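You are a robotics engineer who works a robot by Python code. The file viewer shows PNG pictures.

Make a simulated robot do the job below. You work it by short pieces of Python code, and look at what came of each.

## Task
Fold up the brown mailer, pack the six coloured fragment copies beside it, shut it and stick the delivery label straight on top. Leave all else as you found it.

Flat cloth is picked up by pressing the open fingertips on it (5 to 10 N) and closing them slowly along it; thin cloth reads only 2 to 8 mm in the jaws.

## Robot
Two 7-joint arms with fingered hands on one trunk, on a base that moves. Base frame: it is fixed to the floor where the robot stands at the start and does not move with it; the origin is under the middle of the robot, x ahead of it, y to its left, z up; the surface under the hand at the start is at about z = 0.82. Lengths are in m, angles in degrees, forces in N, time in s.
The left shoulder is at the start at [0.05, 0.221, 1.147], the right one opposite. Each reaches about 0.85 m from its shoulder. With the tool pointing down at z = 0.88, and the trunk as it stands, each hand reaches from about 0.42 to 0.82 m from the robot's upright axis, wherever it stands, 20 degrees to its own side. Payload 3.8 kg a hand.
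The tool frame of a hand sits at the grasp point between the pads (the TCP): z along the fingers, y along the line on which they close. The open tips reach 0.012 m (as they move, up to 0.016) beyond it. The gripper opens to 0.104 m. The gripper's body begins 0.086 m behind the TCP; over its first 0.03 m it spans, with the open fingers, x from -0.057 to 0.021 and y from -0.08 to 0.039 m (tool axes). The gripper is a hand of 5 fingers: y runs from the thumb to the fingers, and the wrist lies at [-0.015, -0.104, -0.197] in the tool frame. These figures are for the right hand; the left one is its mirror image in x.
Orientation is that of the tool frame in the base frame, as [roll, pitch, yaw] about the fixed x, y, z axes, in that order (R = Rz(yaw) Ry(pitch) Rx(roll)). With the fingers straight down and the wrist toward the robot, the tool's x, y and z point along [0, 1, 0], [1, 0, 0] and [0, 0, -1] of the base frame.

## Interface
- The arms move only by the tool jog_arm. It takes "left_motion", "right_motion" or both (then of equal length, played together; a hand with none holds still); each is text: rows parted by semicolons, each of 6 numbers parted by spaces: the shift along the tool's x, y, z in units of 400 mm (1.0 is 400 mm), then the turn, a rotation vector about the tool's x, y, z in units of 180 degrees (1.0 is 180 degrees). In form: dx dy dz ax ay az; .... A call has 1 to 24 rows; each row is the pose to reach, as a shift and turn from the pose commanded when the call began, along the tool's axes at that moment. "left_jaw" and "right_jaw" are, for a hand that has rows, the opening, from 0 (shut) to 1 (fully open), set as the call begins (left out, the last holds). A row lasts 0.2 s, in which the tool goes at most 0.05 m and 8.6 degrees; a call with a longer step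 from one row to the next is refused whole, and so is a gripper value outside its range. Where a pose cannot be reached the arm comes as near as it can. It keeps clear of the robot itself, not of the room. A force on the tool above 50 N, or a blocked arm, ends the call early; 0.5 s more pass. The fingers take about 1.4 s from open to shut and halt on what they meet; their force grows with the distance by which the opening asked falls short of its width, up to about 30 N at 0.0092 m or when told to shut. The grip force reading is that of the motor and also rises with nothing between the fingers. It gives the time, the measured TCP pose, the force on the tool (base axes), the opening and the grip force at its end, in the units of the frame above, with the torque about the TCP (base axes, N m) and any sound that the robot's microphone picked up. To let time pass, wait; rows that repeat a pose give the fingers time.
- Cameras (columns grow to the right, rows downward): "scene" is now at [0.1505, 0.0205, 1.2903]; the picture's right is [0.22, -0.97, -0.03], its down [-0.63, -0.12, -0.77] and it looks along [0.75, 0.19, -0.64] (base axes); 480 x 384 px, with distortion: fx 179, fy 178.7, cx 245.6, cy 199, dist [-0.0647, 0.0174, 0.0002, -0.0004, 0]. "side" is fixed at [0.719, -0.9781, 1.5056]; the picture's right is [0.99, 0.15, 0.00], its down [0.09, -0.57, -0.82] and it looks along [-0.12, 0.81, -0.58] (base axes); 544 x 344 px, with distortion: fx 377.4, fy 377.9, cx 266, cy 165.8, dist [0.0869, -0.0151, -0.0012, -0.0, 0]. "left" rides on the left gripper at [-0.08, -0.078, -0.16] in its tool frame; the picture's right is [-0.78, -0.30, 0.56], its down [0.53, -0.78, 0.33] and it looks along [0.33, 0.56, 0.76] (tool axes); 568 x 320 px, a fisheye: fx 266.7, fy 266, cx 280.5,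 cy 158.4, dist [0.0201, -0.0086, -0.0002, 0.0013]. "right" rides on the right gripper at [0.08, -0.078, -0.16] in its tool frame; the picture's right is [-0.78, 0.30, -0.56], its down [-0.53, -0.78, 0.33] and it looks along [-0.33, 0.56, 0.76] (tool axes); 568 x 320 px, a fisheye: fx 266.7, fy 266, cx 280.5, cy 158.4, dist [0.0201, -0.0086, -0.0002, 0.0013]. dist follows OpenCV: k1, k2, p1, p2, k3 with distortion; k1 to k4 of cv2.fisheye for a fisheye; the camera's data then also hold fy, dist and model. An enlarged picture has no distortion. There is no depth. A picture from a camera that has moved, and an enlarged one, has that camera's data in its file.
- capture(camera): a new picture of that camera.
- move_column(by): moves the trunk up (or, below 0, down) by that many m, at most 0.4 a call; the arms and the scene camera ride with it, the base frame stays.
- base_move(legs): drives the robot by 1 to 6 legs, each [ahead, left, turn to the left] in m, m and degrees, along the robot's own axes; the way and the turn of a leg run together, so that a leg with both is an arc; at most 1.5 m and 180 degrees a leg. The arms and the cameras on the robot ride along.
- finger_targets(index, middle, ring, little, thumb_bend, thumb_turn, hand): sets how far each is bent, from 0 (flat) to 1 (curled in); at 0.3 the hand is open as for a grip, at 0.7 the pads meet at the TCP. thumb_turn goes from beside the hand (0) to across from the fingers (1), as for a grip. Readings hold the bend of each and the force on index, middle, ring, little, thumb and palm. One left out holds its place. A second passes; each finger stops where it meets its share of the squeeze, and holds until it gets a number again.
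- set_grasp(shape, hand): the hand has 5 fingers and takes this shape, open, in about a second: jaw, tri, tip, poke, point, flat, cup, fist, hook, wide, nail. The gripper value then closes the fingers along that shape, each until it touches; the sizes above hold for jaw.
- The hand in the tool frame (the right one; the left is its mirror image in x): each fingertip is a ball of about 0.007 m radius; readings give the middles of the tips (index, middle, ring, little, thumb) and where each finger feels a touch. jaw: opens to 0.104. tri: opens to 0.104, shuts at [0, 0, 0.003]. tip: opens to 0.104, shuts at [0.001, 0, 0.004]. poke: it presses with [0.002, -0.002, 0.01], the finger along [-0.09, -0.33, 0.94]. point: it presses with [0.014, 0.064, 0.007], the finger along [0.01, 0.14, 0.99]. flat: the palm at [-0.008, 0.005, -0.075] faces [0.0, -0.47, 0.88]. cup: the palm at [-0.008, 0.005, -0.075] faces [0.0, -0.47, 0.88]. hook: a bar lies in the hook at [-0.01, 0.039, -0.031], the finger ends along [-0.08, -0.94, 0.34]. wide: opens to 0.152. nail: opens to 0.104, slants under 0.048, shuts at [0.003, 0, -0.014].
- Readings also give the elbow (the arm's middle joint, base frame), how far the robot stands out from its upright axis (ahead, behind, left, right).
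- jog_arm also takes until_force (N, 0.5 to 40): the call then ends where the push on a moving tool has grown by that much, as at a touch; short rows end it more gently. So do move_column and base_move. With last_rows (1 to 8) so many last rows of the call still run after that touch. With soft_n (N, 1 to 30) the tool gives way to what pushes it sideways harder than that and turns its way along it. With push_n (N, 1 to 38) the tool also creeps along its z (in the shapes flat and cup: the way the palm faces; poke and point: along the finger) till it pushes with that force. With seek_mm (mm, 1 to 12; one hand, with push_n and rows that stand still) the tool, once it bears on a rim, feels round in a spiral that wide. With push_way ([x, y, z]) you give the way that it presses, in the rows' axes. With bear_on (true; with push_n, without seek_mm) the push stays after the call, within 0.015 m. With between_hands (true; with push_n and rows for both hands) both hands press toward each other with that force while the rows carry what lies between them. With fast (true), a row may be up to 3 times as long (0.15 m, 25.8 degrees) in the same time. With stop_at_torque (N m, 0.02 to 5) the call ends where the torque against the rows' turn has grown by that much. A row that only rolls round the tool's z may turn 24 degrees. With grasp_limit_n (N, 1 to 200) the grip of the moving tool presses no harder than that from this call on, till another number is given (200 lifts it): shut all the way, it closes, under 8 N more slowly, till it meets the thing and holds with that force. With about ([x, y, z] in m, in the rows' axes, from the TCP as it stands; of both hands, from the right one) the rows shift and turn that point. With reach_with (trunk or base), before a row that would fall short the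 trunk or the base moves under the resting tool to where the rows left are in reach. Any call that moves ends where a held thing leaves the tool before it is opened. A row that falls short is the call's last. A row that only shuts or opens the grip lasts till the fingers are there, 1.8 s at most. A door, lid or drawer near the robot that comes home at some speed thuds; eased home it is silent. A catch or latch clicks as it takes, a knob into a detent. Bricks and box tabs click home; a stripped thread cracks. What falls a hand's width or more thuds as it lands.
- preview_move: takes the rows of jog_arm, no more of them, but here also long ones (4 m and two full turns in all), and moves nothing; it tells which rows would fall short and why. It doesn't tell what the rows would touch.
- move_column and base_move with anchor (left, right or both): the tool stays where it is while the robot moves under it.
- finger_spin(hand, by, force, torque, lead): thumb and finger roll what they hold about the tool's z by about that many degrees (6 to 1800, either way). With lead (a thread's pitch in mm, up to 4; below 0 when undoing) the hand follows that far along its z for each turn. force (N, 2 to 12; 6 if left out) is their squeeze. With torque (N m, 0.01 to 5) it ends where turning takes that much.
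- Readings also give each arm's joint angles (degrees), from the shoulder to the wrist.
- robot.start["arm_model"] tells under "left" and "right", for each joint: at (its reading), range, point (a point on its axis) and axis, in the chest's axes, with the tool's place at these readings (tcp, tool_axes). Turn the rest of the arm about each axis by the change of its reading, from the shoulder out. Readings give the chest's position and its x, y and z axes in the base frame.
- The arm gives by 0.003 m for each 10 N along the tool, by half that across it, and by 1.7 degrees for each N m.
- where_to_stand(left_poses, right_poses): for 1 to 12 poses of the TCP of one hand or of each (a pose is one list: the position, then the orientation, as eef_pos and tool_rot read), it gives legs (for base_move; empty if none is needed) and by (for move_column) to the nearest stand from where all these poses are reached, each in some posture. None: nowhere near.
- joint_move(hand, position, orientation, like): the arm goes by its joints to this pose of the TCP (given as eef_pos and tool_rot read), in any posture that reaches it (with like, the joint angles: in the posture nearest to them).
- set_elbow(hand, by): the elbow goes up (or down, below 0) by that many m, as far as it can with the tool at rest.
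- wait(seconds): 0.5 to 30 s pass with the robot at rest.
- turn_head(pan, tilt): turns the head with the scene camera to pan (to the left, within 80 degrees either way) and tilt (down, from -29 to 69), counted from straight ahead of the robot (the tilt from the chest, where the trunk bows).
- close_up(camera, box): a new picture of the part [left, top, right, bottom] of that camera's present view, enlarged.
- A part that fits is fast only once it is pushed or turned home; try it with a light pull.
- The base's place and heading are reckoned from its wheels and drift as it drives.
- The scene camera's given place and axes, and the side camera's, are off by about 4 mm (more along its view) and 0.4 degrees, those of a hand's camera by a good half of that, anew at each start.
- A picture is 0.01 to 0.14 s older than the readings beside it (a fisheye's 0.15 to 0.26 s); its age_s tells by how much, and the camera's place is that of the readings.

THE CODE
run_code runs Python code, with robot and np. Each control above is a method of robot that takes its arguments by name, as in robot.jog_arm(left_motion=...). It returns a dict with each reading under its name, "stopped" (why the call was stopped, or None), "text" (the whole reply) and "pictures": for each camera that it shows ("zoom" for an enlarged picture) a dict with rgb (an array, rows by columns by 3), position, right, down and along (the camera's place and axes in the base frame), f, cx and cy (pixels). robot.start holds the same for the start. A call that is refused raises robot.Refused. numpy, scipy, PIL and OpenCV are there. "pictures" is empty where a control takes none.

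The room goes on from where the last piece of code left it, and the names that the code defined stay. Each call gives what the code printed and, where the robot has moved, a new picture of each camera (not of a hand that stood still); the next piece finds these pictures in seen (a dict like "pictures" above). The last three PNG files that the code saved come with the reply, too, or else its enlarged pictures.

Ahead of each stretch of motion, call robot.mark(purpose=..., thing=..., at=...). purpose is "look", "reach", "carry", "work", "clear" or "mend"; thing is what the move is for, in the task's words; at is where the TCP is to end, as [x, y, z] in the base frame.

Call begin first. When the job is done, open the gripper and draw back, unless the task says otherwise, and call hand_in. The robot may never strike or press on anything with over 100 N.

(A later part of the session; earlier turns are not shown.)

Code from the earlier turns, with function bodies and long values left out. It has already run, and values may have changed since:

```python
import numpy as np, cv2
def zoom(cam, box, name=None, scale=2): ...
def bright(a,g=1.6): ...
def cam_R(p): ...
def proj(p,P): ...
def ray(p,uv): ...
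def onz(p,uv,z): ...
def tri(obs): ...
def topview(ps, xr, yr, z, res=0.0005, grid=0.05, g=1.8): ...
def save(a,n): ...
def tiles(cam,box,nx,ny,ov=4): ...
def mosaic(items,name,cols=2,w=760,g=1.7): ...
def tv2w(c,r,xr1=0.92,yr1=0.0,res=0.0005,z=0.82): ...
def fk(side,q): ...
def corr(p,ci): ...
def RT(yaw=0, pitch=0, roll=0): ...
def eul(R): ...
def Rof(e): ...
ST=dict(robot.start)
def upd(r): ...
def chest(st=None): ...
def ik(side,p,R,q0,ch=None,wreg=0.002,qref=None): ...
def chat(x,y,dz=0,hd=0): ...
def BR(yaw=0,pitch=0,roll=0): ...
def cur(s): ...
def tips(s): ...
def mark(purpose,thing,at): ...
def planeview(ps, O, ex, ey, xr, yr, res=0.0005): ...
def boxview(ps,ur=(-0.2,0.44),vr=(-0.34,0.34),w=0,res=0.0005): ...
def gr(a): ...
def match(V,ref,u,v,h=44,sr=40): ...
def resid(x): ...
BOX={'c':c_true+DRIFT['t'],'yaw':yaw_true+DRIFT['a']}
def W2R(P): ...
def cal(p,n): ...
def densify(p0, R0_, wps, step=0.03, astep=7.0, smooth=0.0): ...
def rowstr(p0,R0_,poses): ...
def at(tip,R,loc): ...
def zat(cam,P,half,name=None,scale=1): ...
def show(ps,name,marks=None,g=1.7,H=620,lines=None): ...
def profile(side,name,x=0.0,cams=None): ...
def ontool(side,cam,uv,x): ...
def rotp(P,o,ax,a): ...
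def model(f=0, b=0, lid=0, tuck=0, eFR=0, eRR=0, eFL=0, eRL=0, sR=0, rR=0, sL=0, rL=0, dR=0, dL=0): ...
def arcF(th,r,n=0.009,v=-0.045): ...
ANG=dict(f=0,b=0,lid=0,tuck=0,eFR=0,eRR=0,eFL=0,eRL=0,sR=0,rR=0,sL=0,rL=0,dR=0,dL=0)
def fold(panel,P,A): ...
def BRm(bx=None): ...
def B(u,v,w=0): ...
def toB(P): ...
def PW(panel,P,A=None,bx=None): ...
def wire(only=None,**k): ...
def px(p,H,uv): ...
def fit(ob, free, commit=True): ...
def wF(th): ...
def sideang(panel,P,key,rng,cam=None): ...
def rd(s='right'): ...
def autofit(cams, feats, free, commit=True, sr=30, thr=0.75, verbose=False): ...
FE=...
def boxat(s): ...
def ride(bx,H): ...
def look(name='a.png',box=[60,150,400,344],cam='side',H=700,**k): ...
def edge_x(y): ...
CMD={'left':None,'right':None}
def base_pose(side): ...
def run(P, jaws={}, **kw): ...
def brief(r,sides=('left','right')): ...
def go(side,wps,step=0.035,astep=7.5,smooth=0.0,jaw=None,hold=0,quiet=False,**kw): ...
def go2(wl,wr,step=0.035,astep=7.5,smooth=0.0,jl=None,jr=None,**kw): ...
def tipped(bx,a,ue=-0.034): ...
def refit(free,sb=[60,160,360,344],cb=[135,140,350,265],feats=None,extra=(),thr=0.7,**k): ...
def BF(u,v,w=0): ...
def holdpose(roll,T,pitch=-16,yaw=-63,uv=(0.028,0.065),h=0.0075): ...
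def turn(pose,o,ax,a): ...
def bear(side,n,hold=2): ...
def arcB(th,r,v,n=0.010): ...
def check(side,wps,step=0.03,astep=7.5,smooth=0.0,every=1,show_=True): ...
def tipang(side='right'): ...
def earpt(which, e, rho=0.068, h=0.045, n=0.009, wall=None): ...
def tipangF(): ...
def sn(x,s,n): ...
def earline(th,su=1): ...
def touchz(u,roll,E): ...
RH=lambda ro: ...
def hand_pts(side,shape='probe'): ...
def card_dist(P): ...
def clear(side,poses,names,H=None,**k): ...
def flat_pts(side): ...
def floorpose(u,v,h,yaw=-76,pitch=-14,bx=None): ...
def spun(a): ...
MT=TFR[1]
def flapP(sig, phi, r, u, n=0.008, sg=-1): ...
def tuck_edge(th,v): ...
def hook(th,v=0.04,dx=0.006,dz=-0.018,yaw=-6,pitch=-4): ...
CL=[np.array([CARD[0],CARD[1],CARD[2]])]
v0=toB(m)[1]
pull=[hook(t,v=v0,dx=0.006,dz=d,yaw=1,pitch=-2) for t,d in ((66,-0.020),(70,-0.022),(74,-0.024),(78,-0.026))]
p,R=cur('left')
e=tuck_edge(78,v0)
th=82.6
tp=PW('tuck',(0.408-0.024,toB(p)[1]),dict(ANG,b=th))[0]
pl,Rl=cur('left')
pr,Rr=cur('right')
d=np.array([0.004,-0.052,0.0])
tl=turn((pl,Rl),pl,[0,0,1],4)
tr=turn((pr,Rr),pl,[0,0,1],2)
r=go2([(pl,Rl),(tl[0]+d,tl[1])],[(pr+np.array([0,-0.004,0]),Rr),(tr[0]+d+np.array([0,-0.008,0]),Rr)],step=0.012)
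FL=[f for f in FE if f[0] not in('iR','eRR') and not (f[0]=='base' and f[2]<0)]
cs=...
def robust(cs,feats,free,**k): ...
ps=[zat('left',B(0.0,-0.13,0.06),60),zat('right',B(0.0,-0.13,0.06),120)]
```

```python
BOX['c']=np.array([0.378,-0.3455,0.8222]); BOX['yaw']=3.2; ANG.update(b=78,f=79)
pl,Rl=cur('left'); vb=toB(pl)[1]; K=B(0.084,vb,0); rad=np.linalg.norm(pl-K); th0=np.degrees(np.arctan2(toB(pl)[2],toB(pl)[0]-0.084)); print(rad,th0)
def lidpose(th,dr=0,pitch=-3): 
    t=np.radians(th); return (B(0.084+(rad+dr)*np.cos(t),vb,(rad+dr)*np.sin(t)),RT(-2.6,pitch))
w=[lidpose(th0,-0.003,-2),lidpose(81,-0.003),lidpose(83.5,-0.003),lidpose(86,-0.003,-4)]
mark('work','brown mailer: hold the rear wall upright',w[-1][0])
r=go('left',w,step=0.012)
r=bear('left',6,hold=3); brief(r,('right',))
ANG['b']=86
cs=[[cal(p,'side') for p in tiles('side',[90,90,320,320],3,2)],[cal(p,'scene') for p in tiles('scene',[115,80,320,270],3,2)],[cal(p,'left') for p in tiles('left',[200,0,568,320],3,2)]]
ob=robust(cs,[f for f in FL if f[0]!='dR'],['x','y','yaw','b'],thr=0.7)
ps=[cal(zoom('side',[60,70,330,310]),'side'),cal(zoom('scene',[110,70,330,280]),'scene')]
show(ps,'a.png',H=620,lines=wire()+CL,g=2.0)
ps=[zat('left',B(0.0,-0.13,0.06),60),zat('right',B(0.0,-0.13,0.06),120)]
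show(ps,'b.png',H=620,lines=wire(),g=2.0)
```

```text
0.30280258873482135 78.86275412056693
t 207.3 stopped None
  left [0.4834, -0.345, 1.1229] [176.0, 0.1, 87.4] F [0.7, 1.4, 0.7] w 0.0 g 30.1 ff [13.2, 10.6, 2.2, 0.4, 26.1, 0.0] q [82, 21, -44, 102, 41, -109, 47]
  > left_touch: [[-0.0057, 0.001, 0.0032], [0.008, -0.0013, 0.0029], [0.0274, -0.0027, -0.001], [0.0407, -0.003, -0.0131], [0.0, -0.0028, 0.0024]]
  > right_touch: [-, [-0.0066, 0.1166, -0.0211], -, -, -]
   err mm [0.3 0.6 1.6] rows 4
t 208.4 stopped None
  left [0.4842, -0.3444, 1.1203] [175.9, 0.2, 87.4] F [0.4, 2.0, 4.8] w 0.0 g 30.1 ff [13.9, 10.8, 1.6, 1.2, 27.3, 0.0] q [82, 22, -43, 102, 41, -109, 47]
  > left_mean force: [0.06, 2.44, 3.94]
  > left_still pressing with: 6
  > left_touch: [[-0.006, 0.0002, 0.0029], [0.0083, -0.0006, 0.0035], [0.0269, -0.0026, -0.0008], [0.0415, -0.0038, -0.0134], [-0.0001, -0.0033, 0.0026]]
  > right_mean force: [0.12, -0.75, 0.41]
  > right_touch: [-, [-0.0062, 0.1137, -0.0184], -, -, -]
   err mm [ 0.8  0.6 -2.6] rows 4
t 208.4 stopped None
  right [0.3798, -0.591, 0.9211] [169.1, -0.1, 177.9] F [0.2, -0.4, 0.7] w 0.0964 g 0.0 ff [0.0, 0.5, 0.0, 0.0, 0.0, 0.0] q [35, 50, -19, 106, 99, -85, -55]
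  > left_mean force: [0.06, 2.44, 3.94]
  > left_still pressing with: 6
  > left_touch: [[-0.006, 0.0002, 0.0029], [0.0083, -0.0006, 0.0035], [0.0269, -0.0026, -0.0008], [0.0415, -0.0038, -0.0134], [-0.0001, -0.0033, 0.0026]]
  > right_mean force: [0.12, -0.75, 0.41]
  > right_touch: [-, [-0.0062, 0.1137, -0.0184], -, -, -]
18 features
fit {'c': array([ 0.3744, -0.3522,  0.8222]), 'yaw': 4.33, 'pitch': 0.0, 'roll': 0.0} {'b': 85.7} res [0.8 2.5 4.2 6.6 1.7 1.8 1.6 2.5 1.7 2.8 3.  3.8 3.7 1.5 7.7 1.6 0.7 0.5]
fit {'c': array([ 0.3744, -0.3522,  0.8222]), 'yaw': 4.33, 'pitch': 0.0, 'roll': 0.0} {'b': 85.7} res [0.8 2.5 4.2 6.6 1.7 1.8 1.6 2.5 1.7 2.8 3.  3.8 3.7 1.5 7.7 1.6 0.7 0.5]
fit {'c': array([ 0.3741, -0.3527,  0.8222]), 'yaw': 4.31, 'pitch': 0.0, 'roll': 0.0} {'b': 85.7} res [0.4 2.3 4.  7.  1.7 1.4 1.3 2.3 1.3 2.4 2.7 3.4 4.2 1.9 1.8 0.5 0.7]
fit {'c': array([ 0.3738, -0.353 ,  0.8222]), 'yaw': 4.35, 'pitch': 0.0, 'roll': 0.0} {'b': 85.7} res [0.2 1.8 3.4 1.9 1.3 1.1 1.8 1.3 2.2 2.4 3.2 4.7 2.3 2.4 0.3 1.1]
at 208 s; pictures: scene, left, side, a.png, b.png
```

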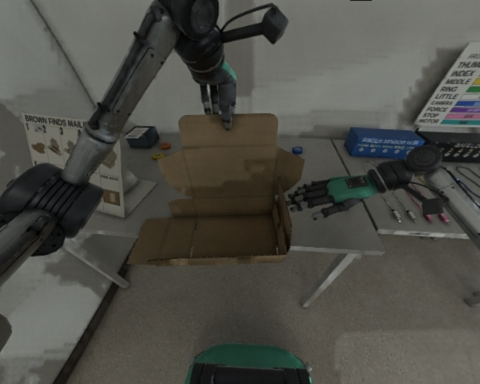

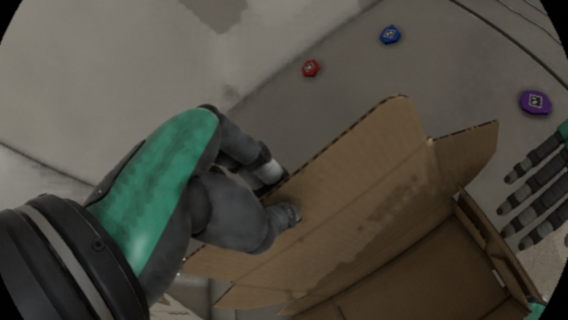

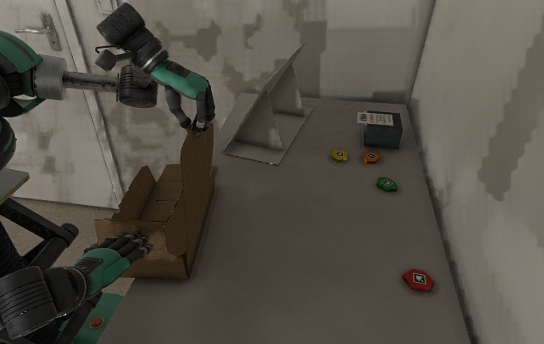

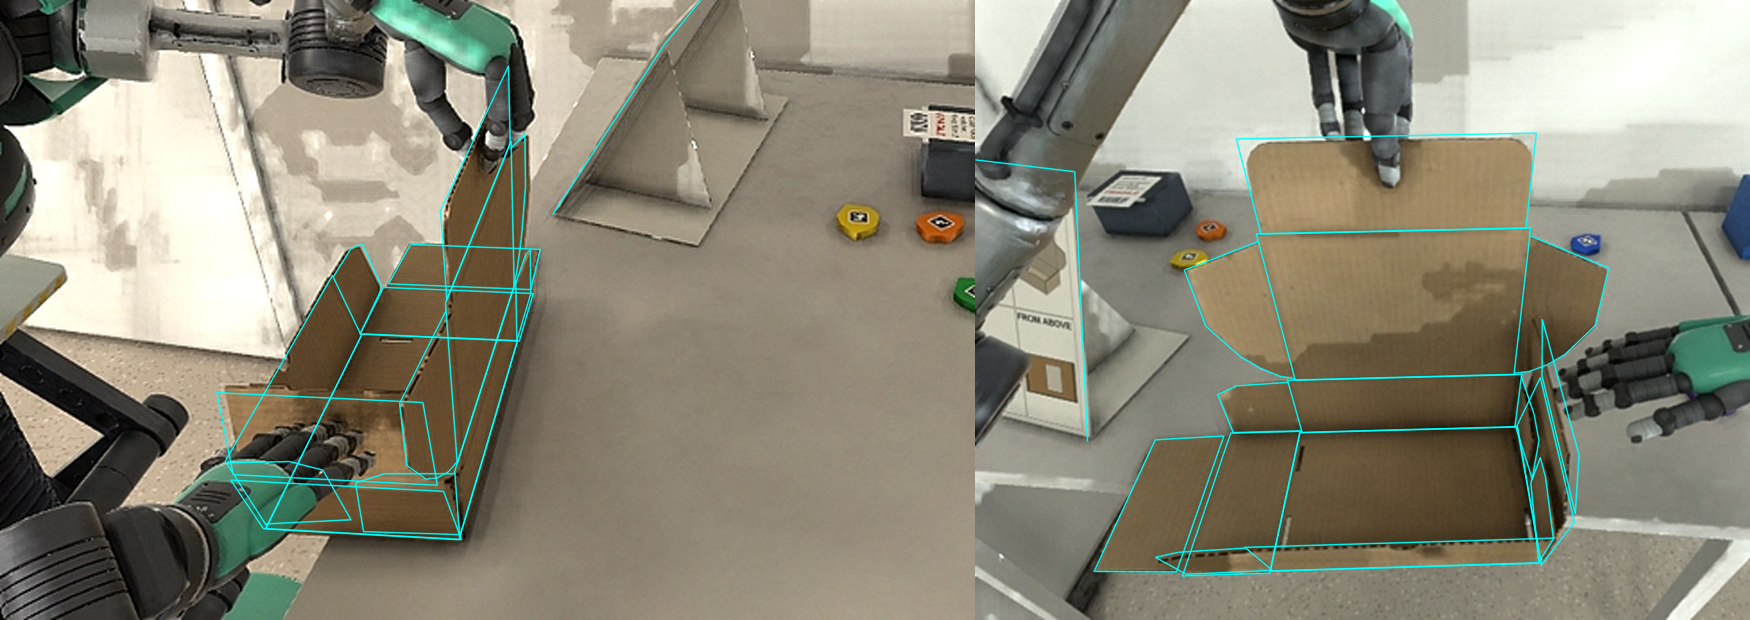

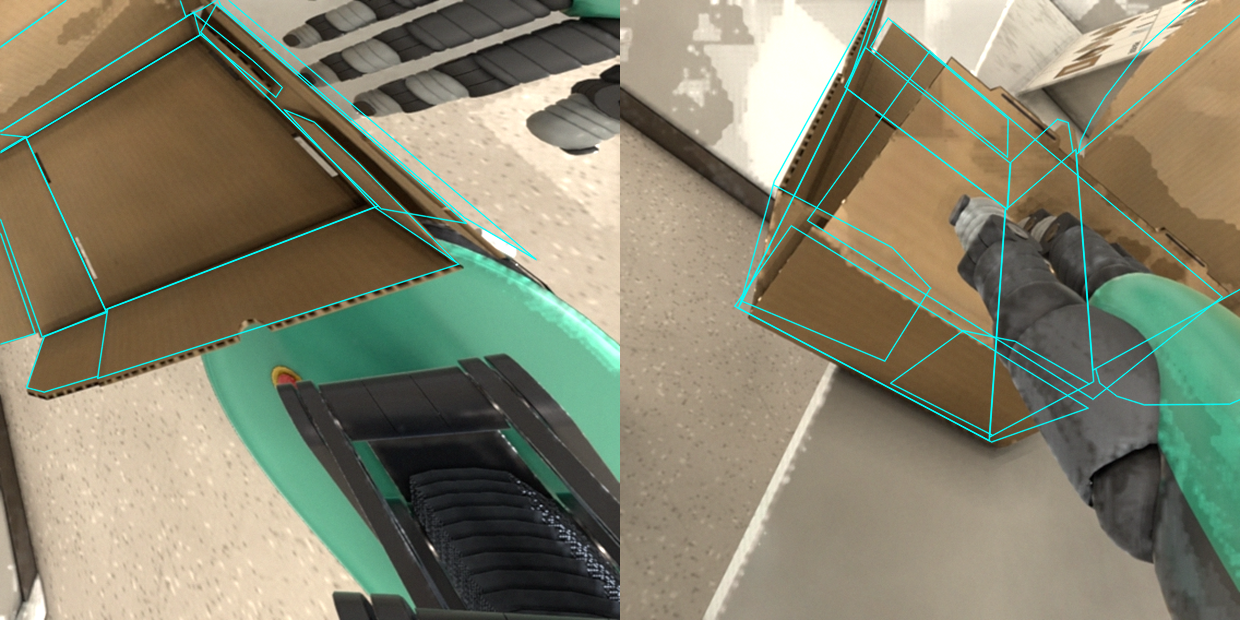

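```python
ANG.update(f=79,sR=80,rR=20,eRR=88,eFR=88)
print(np.round([toB(t) for t in tips('right')],3))
MJ=lambda w_:np.array([-0.011,w_/2+0.0068,0.004]); TJ=lambda w_:np.array([0,-w_/2-0.0076,0.003])
w=[at(flapP(90,26,0.060,0.010),BR(88,-16),MT)]
W1=[at(flapP(88,30,0.040,0.008),BR(89,-28),MJ(0.075)),at(flapP(90,42,0.050,0.008),BR(90,-42),MJ(0.046))]
o=check('right',w+W1)
mark('work','brown mailer: roll the right inner wall in',B(0,-0.125,0.035))
r=go('right',w,step=0.012)
r=upd(robot.set_grasp(shape='jaw',hand='right')); brief(r); CMD['right']=None
print(np.round([toB(t) for t in tips('right')],3))
ps=[cal(zoom('side',[60,150,260,330]),'side'),zat('scene',B(0,-0.14,0.08),45),zat('left',B(0.0,-0.14,0.08),55)]
show(ps,'a.png',H=520,lines=wire(only=['base','front','back','oR','iR','eFR','eRR','dR']),g=2.0)
```

```text
[[-0.014 -0.148  0.141]
 [ 0.01  -0.139  0.137]
 [ 0.031 -0.15   0.141]
 [ 0.05  -0.178  0.149]
 [-0.047 -0.188  0.156]]
right 5 rows; max err 0.0 0.0 qmin [ 31.  32. -21.  98. 100. -86. -68.] qmax [ 38.  45. -17. 103. 112. -79. -58.]
  preview: every row is in reach | right fingertips at the last pose, as now bent (base frame): [[0.363, -0.423, 1.018], [0.384, -0.41, 1.02], [0.408, -0.418, 1.019], [0.431, -0.441, 1.012], [0.338, -0.47, 1.008]]
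t 209.5 stopped None
  right [0.385, -0.5578, 0.9195] [164.1, 0.2, -177.8] F [0.1, -1.8, 0.2] w 0.0964 g 0.1 ff [0.0, 1.4, 0.1, 0.0, 0.1, 0.0] q [38, 44, -21, 103, 100, -86, -58]
  > left_still pressing with: 6
  > left_touch: [[-0.0058, -0.0002, 0.0029], [0.0077, -0.0008, 0.0032], [0.0274, -0.0023, -0.0015], [0.0403, -0.0035, -0.0145], [0.0, -0.0029, 0.0018]]
  > right_touch: [-, [-0.007, 0.1128, -0.0167], -, -, -]
   err mm [ 0.2 -0.7 -1. ] rows 3
t 210.4 stopped None
  left [0.4823, -0.3442, 1.12] [175.8, 0.2, 87.4] F [0.1, 3.2, 5.9] w 0.0 g 30.1 ff [17.0, 7.8, 2.3, 0.7, 27.5, 0.0] q [82, 22, -43, 102, 41, -108, 47]
  right [0.3849, -0.5579, 0.9195] [164.2, 0.2, -177.8] F [0.4, -0.9, -0.2] w 0.0978 g 0.0 ff [0.1, 0.6, 0.0, 0.0, 0.1, 0.0] q [38, 44, -21, 103, 100, -85, -58]
  > left_still pressing with: 6
  > left_touch: [[-0.0073, 0.0005, 0.0026], [0.0129, -0.0016, 0.0031], [0.0267, -0.0031, 0.0004], [0.0391, -0.0031, -0.0136], [0.0003, -0.0031, 0.0024]]
  > right_touch: [-, [-0.007, 0.0703, 0.0029], -, -, -]
[[-0.01  -0.145  0.113]
 [ 0.008 -0.143  0.111]
 [ 0.026 -0.146  0.116]
 [ 0.042 -0.155  0.135]
 [-0.013 -0.254  0.079]]
at 211 s; pictures: scene, right, side, a.png
```

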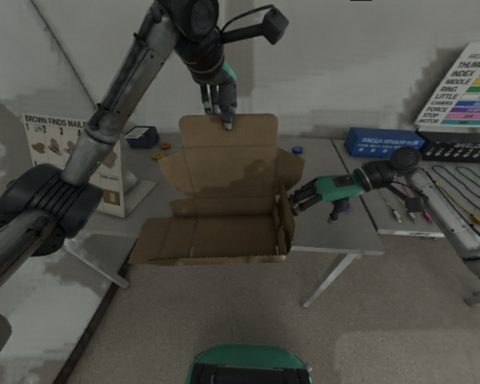

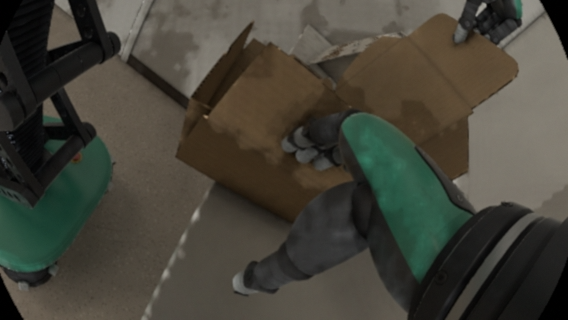

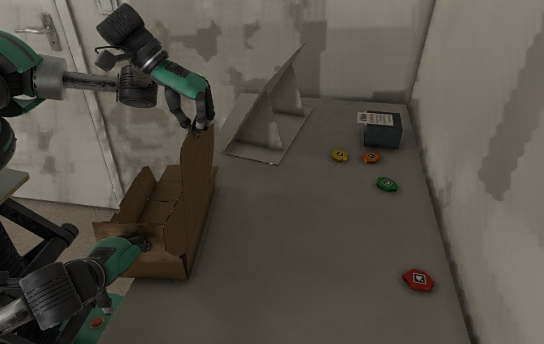

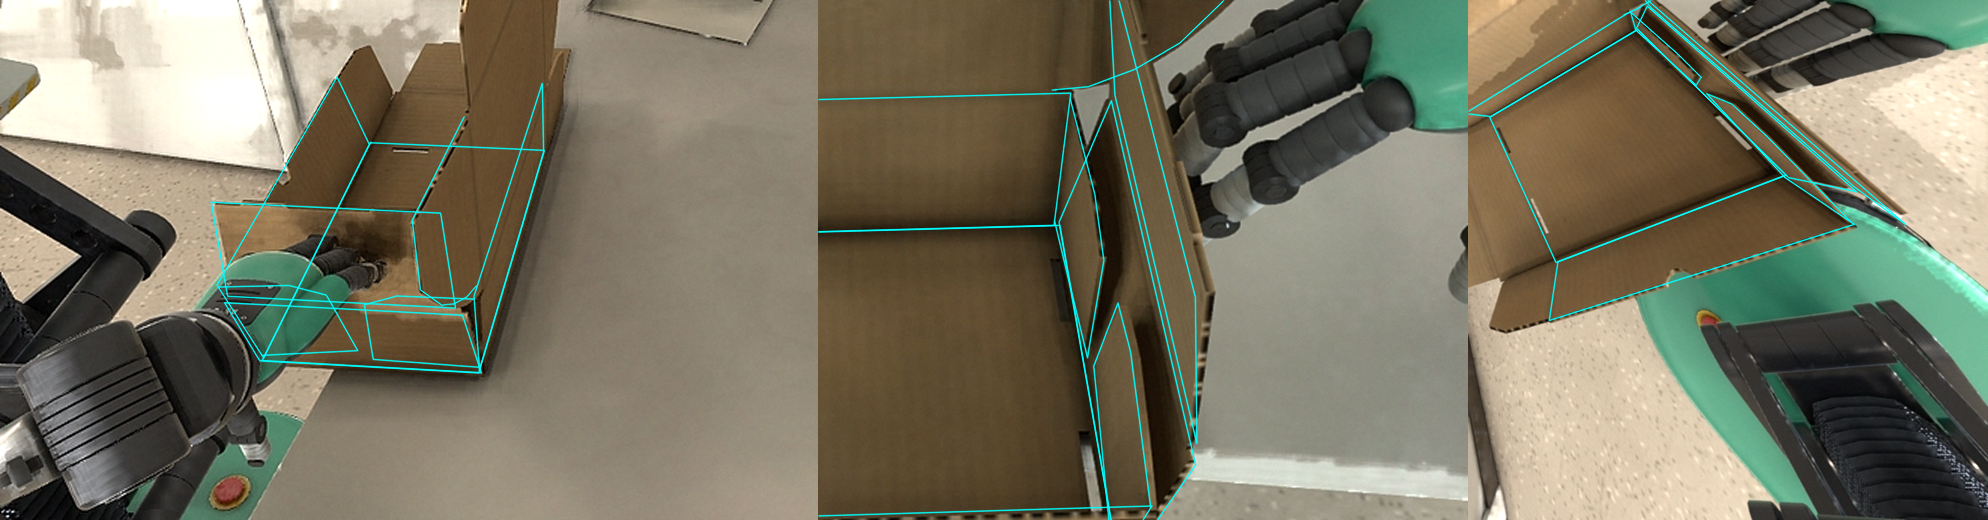

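```python
W1=[at(flapP(84,24,0.034,0.008),BR(89,-24),MJ(0.085)),at(flapP(88,30,0.042,0.008),BR(89,-33),MJ(0.062)),at(flapP(90,42,0.048,0.008),BR(90,-42),MJ(0.046))]
r=go('right',W1,step=0.012,astep=5,jaw=0.046/0.104,hold=1); brief(r,('left',))
print(np.round([toB(t) for t in tips('right')],3), ST['right_fingertips'])
ANG.update(sR=90,rR=42)
ps=[cal(zoom('side',[60,150,260,330]),'side'),zat('scene',B(0,-0.12,0.08),45),zat('left',B(0.0,-0.12,0.08),55)]
show(ps,'a.png',H=520,lines=wire(only=['base','front','back','oR','iR','eFR','eRR','dR']),g=2.0)
```

```text
t 215.1 stopped None
  right [0.3787, -0.4779, 0.9349] [137.8, 0.1, -175.7] F [0.0, -1.8, 1.7] w 0.0458 g 0.0 ff [1.7, 1.0, 0.1, 0.0, 0.0, 0.0] q [30, 32, -17, 98, 112, -79, -68]
  > left_still pressing with: 6
  > left_touch: [[-0.0072, 0.0012, 0.0031], [0.0098, -0.0008, 0.0033], [0.0262, -0.003, 0.0], [0.041, -0.0031, -0.0131], [0.0004, -0.0029, 0.0025]]
  > right_touch: [[0.0097, 0.0325, 0.0123], [-0.0069, 0.0294, 0.0125], -, -, -]
   err mm [-1.6  0.1  0.1] rows 8
t 215.1 stopped None
  left [0.4822, -0.3442, 1.1201] [175.8, 0.2, 87.4] F [0.9, 2.8, 6.1] w 0.0 g 29.9 ff [15.3, 7.8, 3.5, 1.1, 27.2, 0.0] q [82, 22, -43, 102, 41, -108, 47]
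  > left_still pressing with: 6
  > left_touch: [[-0.0072, 0.0012, 0.0031], [0.0098, -0.0008, 0.0033], [0.0262, -0.003, 0.0], [0.041, -0.0031, -0.0131], [0.0004, -0.0029, 0.0025]]
  > right_touch: [[0.0097, 0.0325, 0.0123], [-0.0069, 0.0294, 0.0125], -, -, -]
[[-0.011 -0.1    0.13 ]
 [ 0.007 -0.099  0.131]
 [ 0.022 -0.103  0.134]
 [ 0.038 -0.11   0.143]
 [-0.005 -0.145  0.089]] [[0.0061, 0.0302, 0.0036], [-0.0111, 0.0313, 0.0035], [-0.0268, 0.0308, -0.0007], [-0.0427, 0.0316, -0.012], [0.0001, -0.0311, 0.0037]]
at 215 s; pictures: scene, right, side, a.png
```

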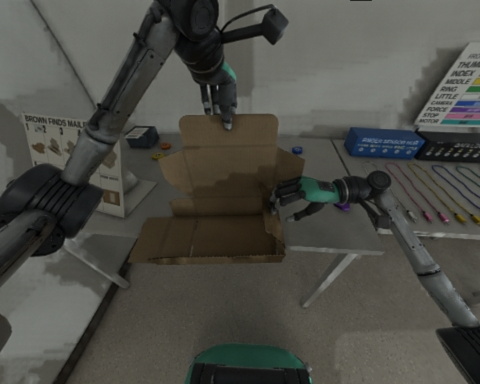

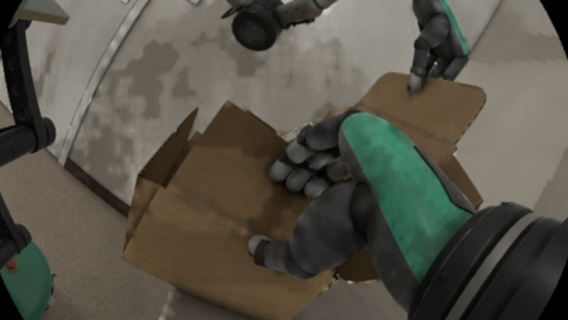

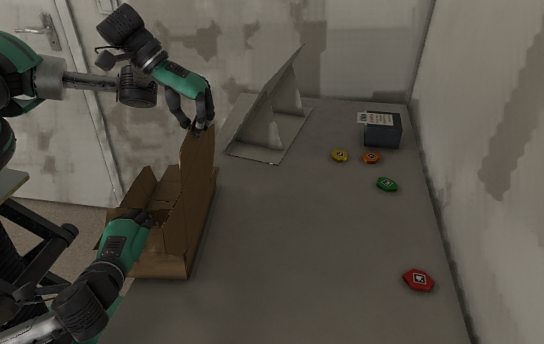

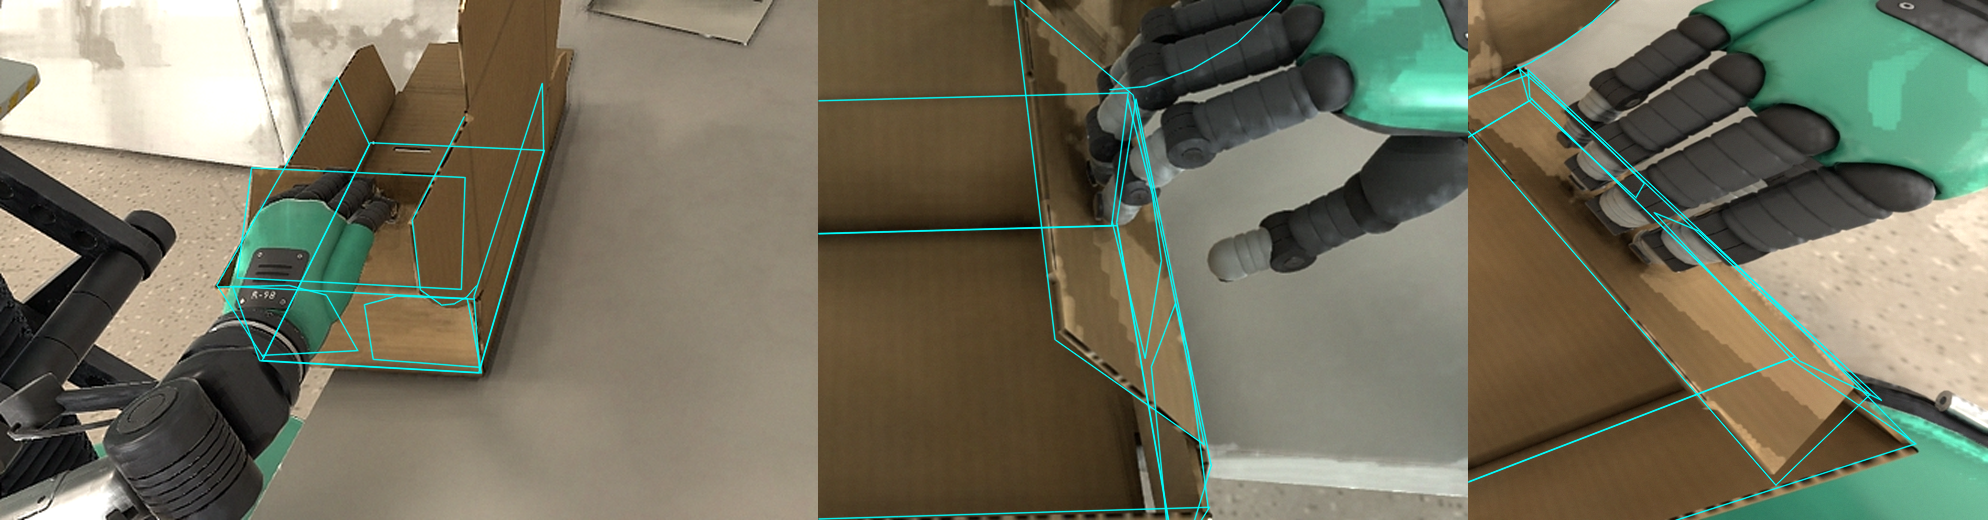

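```python
MF=np.array([-0.011,0.0313,0.0035]); TT=np.array([0,-0.0311,0.0037])
def rollpose(x,z,pitch,u=0.008,loc=None,sg=-1): return at(B(u,sg*(0.129-x),z),BR(-sg*90,pitch),MF if loc is None else loc)
A1=[rollpose(0.0355,0.1205,-41),rollpose(0.0375,0.1107,-38),rollpose(0.0445,0.0965,-31),rollpose(0.0478,0.080,-24)]
for p_,R_ in A1: print(np.round(toB(p_+R_@TT)+[0,0.129,0],4))
r=go('right',A1,step=0.008,astep=4); brief(r,('left',))
print(np.round([toB(t) for t in tips('right')],3))
ANG.update(sR=90,rR=110)
ps=[cal(zoom('side',[60,150,260,330]),'side'),zat('scene',B(0,-0.11,0.06),45),zat('left',B(0.0,-0.11,0.06),55)]
show(ps,'a.png',H=520,lines=wire(only=['base','front','back','oR','iR','dR']),g=2.0)
ps=[zat('right',B(-0.07,-0.125,0.07),50),zat('scene',B(-0.07,-0.12,0.06),22)]
show(ps,'b.png',H=520,g=2.2)
```

```text
[-0.003  -0.0115  0.0794]
[-0.003  -0.0115  0.0721]
[-0.003  -0.0089  0.0642]
[-0.003  -0.0091  0.0544]
t 216.8 stopped None
  right [0.3781, -0.4644, 0.8987] [155.3, 0.2, -175.6] F [-0.3, -1.0, 11.2] w 0.0462 g 0.1 ff [0.1, 10.3, 0.0, 0.0, 0.0, 0.0] q [36, 34, -27, 102, 98, -78, -59]
  > left_still pressing with: 6
  > left_touch: [[-0.0083, 0.0005, 0.0028], [0.0118, -0.0024, 0.0027], [0.0269, -0.0032, -0.0004], [0.0404, -0.0035, -0.0138], [-0.0004, -0.003, 0.0038]]
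  > right_touch: [-, [-0.0106, 0.0274, 0.0114], -, -, -]
   err mm [-1.1 -0.3  6. ] rows 6
t 216.8 stopped None
  left [0.4818, -0.3445, 1.1201] [175.7, 0.2, 87.3] F [0.9, 2.0, 6.3] w 0.0 g 29.5 ff [15.1, 7.3, 3.8, 1.5, 27.4, 0.1] q [82, 22, -43, 102, 41, -108, 47]
  > left_still pressing with: 6
  > left_touch: [[-0.0083, 0.0005, 0.0028], [0.0118, -0.0024, 0.0027], [0.0269, -0.0032, -0.0004], [0.0404, -0.0035, -0.0138], [-0.0004, -0.003, 0.0038]]
  > right_touch: [-, [-0.0106, 0.0274, 0.0114], -, -, -]
[[-0.01  -0.082  0.086]
 [ 0.007 -0.084  0.086]
 [ 0.023 -0.084  0.09 ]
 [ 0.038 -0.088  0.101]
 [-0.004 -0.138  0.06 ]]
at 217 s; pictures: scene, right, side, a.png, b.png
```

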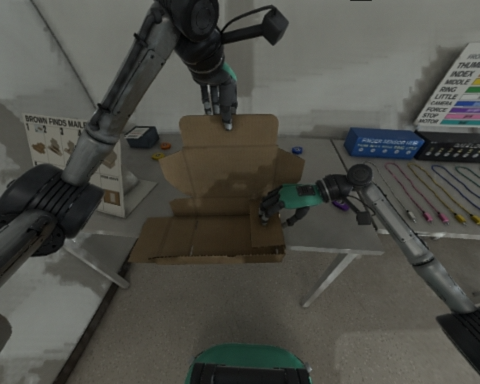

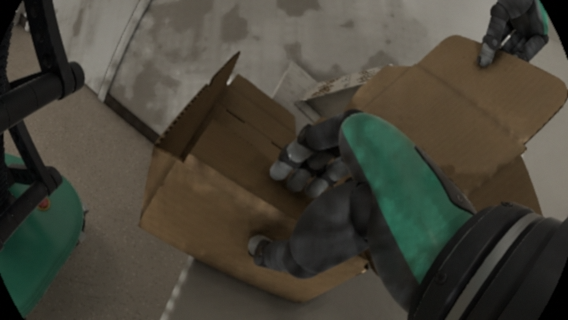

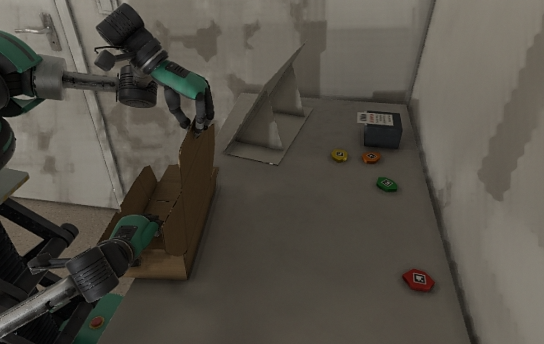

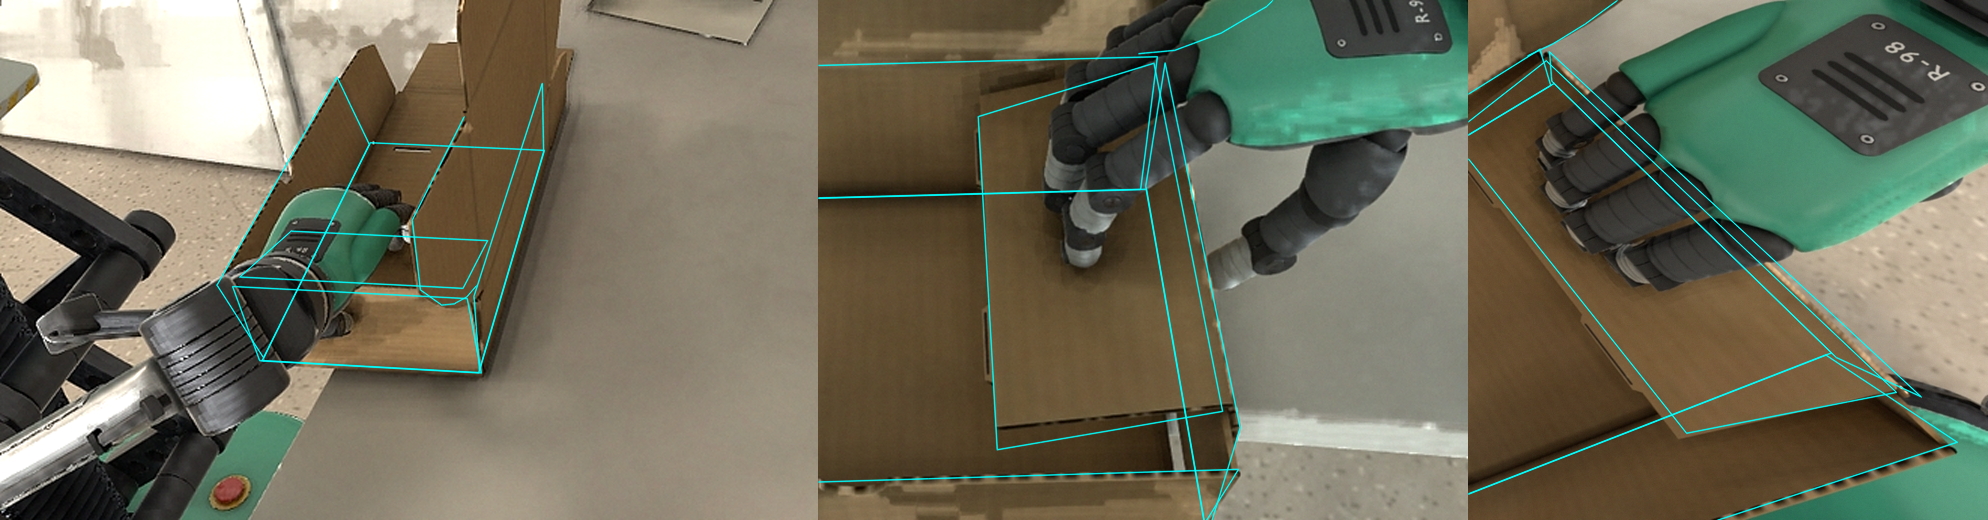

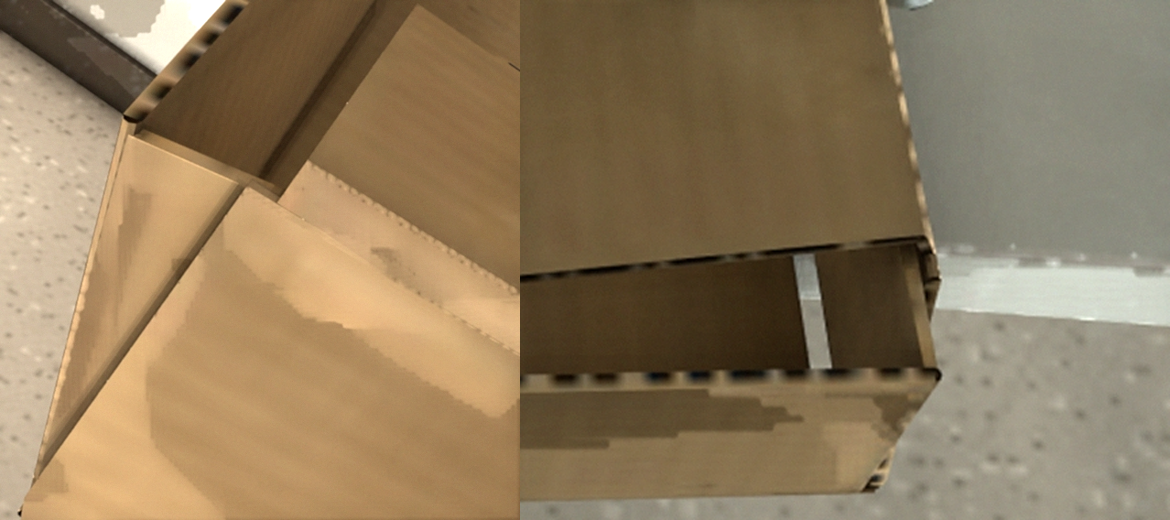

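```python
ANG.update(f=76,rR=102,eFR=98)
TL=np.array([0,-0.0337,0.0035])
def thumbF(u,z=0.062,v=0.035,yaw=-25,pitch=6): return at(B(u,v,z),BR(yaw,pitch),TL)
pl,Rl=cur('left')
wl=[(pl+np.array([0,0,0.006]),Rl),(pl+np.array([0.002,0,0.045]),RT(-5,-8)),(pl+np.array([-0.075,0.02,0.03]),RT(-14,-12)),thumbF(-0.100,0.20,0.05,-24,-6),thumbF(-0.121,0.105,0.04,-25,4),thumbF(-0.121,0.062)]
push=[thumbF(-0.105),thumbF(-0.090)]
o=check('left',wl+push); print(np.round([x[0] for x in o[::2]])); print(np.round(o[-1][3],3))
print(np.round([toB(push[-1][0]+push[-1][1]@np.array(t)) for t in [[-0.0061,0.0332,0.0038],[0.043,0.036,-0.0118],[-0.08,-0.078,-0.16]]],3))
print({k:v for k,v in ST.items() if 'stands' in k or 'ahead' in k or 'out' in k})
```

```text
left 16 rows; max err 0.0199 2.7 qmin [  62.   21. -126.  102.   41. -110.   44.] qmax [127.  57. -33. 142.  65. -56.  87.]
  preview: left hand would fall short: row 10, 11, 12, 13, 14, 15 (row 10: joint 4 at its end (1 is at the shoulder); short by 0.029 m and 1.0 degrees; another posture of the arm reaches the last pose; with reach_with the robot looks for a place from which the rows are in reach) | left fingertips at the last pose, as now bent (base frame): [[0.317, -0.347, 0.881], [0.322, -0.327, 0.88], [0.326, -0.313, 0.884],
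[[  84.   21.  -42.  102.   41. -109.   45.]
 [  81.   26.  -38.  113.   45. -109.   44.]
 [  74.   31.  -34.  126.   49. -110.   45.]
 [  66.   35.  -33.  136.   50. -110.   47.]
 [  65.   43.  -39.  142.   55. -104.   53.]
 [  99.   57.  -80.  142.   65.  -81.   66.]
 [ 124.   51. -115.  142.   64.  -64.   77.]
 [ 123.   46. -126.  142.   53.  -59.   87.]]
[[-0.018 -0.259  1.15 ]
 [-0.018 -0.19   1.15 ]
 [ 0.037 -0.128  1.176]
 [ 0.19   0.001  1.229]
 [ 0.226 -0.092  1.185]
 [ 0.241 -0.294  1.091]
 [ 0.267 -0.304  1.044]]
[[-0.032  0.001  0.055]
 [-0.008  0.044  0.07 ]
 [-0.148 -0.026  0.229]]
{'stands out': [0.592, 0.355, 0.383, 0.45], "left joints allow a turn about the tool's z of": [130.0, -110.0], "right joints allow a turn about the tool's z of": [200.0, -130.0], 'right hand out of reach, approached as far as the arm can': 'row 7 (row 7: the arm is stretched; short by 0.005 m and 2.0 degrees)'}
at 217 s; pictures: scene, side
```

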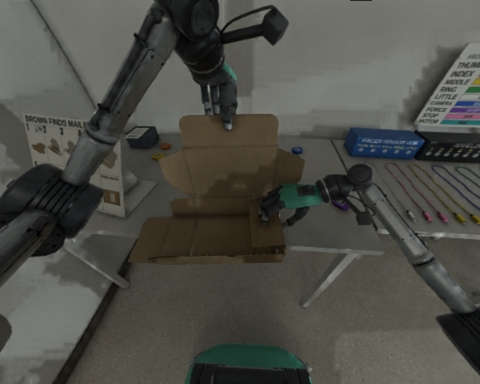

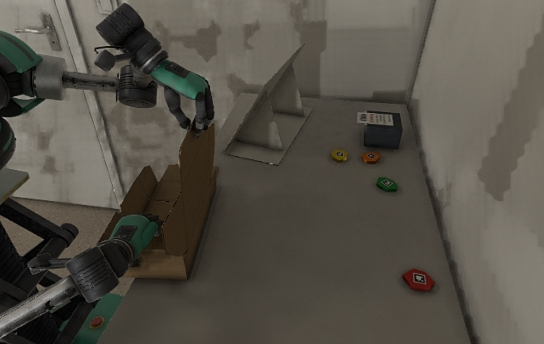

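```python
TL=np.array([0,-0.0466,0.003])   # thumb at jaw 0.75
def thumbF(u,z=0.064,v=-0.045,yaw=-98,pitch=-27): return at(B(u,v,z),BR(yaw,pitch),TL)
wl=[(pl+np.array([0,0,0.008]),Rl),(pl+np.array([0.002,0,0.045]),RT(-6,-8)),(pl+np.array([-0.06,0.02,0.035]),RT(-25,-14)),thumbF(-0.070,0.21,0.03,-65,-22),thumbF(-0.122,0.115,-0.025,-92,-27),thumbF(-0.124,0.064)]
push=[thumbF(-0.108),thumbF(-0.090)]
o=check('left',wl+push); print(np.round([x[0] for x in o[::2]])); print(np.round(o[-1][3],3))
print(np.round([toB(push[-1][0]+push[-1][1]@np.array(t)) for t in [[-0.0061,0.046,0.0038],[0.027,0.047,0],[0.043,0.047,-0.015],[0.047,0.015,-0.08],[0,-0.06,-0.09],[-0.08,-0.078,-0.16]]],3))
pr,Rr=cur('right'); print(np.round([toB(pr+Rr@np.array(t)) for t in [[0.008,0.028,-0.075],[0.02,-0.05,-0.09],[0.08,-0.078,-0.16]]],3))
```

```text
left 17 rows; max err 0.0 0.0 qmin [  23.   21.  -42.  102.   42. -109.  -44.] qmax [ 85.  39. -17. 139.  85. -68.  45.]
  preview: every row is in reach | left fingertips at the last pose, as now bent (base frame): [[0.28, -0.452, 0.91], [0.3, -0.452, 0.908], [0.315, -0.45, 0.911], [0.328, -0.445, 0.923], [0.287, -0.44, 0.905]]
[[  84.   21.  -42.  102.   42. -109.   45.]
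 [  80.   27.  -36.  112.   48. -105.   38.]
 [  70.   33.  -28.  124.   56.  -98.   30.]
 [  56.   37.  -22.  133.   63.  -88.   20.]
 [  42.   39.  -18.  138.   70.  -79.    7.]
 [  32.   39.  -19.  139.   75.  -73.   -8.]
 [  26.   37.  -23.  137.   80.  -69.  -23.]
 [  23.   34.  -30.  132.   82.  -68.  -37.]
 [  27.   30.  -32.  122.   85.  -69.  -44.]]
[[-0.018 -0.259  1.15 ]
 [-0.018 -0.19   1.15 ]
 [ 0.006 -0.146  1.078]
 [ 0.089 -0.057  0.912]
 [ 0.174 -0.119  0.939]
 [ 0.311 -0.264  1.038]
 [ 0.308 -0.313  1.014]]
[[-0.108 -0.126  0.105]
 [-0.075 -0.13   0.109]
 [-0.058 -0.125  0.123]
 [-0.046 -0.069  0.166]
 [-0.082  0.009  0.141]
 [-0.155  0.067  0.195]]
[[-0.012 -0.117  0.156]
 [-0.024 -0.194  0.137]
 [-0.084 -0.249  0.189]]
at 217 s; pictures: scene, side
```

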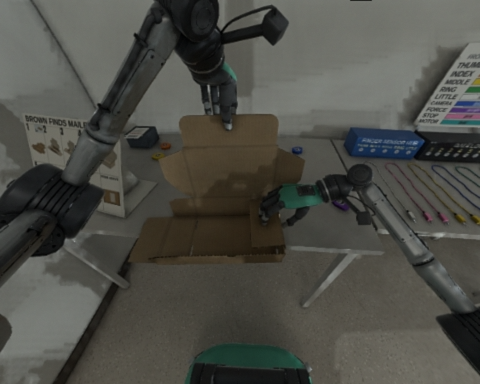

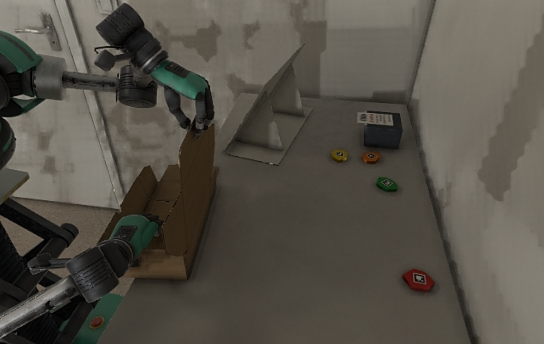

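```python
def thumbF(u,z=0.064,v=-0.035,yaw=-102,pitch=-27): return at(B(u,v,z),BR(yaw,pitch),TL)
mark('reach','brown mailer: front wall',thumbF(-0.124)[0])
r=go('left',[(pl+np.array([0,0,0.003]),Rl)],jaw=0.75,hold=2)
wl=[(pl+np.array([0.002,0,0.047]),RT(-6,-8)),(pl+np.array([-0.06,0.02,0.04]),RT(-25,-14)),thumbF(-0.070,0.21,0.03,-65,-22),thumbF(-0.122,0.115,-0.02,-96,-27),thumbF(-0.124,0.064)]
r=go('left',wl,step=0.04); brief(r,('right',))
ANG['b']=81
cs=[[cal(p,'side') for p in tiles('side',[90,90,320,320],3,2)],[cal(p,'scene') for p in tiles('scene',[115,80,320,270],3,2)]]
ob=robust(cs,[f for f in FL if f[0]!='dR'],['x','y','yaw','b'],thr=0.7)
ps=[cal(zoom('side',[60,120,280,330]),'side'),zat('scene',B(0,-0.08,0.06),60),zat('right',B(-0.07,-0.125,0.07),90)]
show(ps,'a.png',H=520,lines=wire(only=['base','front','back','oR','iR','dR','lid']),g=2.0)
```

```text
t 217.9 stopped None
  left [0.4828, -0.3451, 1.1237] [175.9, 0.1, 87.4] F [0.4, -0.4, -0.1] w 0.0237 g 0.0 ff [0.0, 0.1, 0.0, 0.1, 0.0, 0.1] q [84, 22, -45, 102, 42, -108, 48]
  > left_mean force: [0.21, 0.34, -0.45]
  > right_mean force: [-0.34, -1.68, 10.39]
  > right_touch: [-, [-0.0106, 0.0284, 0.0121], -, -, -]
   err mm [ 1.  -0.6  0.6] rows 3
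t 221.6 stopped None
  left [0.2496, -0.4382, 0.9093] [152.7, -0.1, -7.8] F [-0.9, 0.3, -0.1] w 0.0779 g 0.0 ff [0.1, 0.0, 0.0, 0.0, 0.0, 0.0] q [28, 39, -37, 127, 91, -64, -46]
  > right_touch: [-, [-0.0125, 0.0291, 0.0121], -, -, -]
   err mm [ 2.2 -1.1 -0.7] rows 15
t 221.6 stopped None
  right [0.378, -0.465, 0.897] [155.4, 0.0, -175.6] F [1.0, 0.3, 7.9] w 0.0457 g 0.0 ff [0.0, 8.0, 0.0, 0.0, 0.0, 0.0] q [36, 34, -27, 102, 98, -78, -59]
  > right_touch: [-, [-0.0125, 0.0291, 0.0121], -, -, -]
8 features
fit {'c': array([ 0.3744, -0.3554,  0.8222]), 'yaw': 3.26, 'pitch': 0.0, 'roll': 0.0} {'b': 84.8} res [ 2.1  1.2  1.8 13.1  2.2  2.   4.7  4.4]
fit {'c': array([ 0.3744, -0.3554,  0.8222]), 'yaw': 3.26, 'pitch': 0.0, 'roll': 0.0} {'b': 84.8} res [ 2.1  1.2  1.8 13.1  2.2  2.   4.7  4.4]
fit {'c': array([ 0.3771, -0.3552,  0.8222]), 'yaw': 3.89, 'pitch': 0.0, 'roll': 0.0} {'b': 86.8} res [1.2 0.5 1.4 1.5 2.2 1.  2.7]
at 222 s; pictures: scene, left, side, a.png
```

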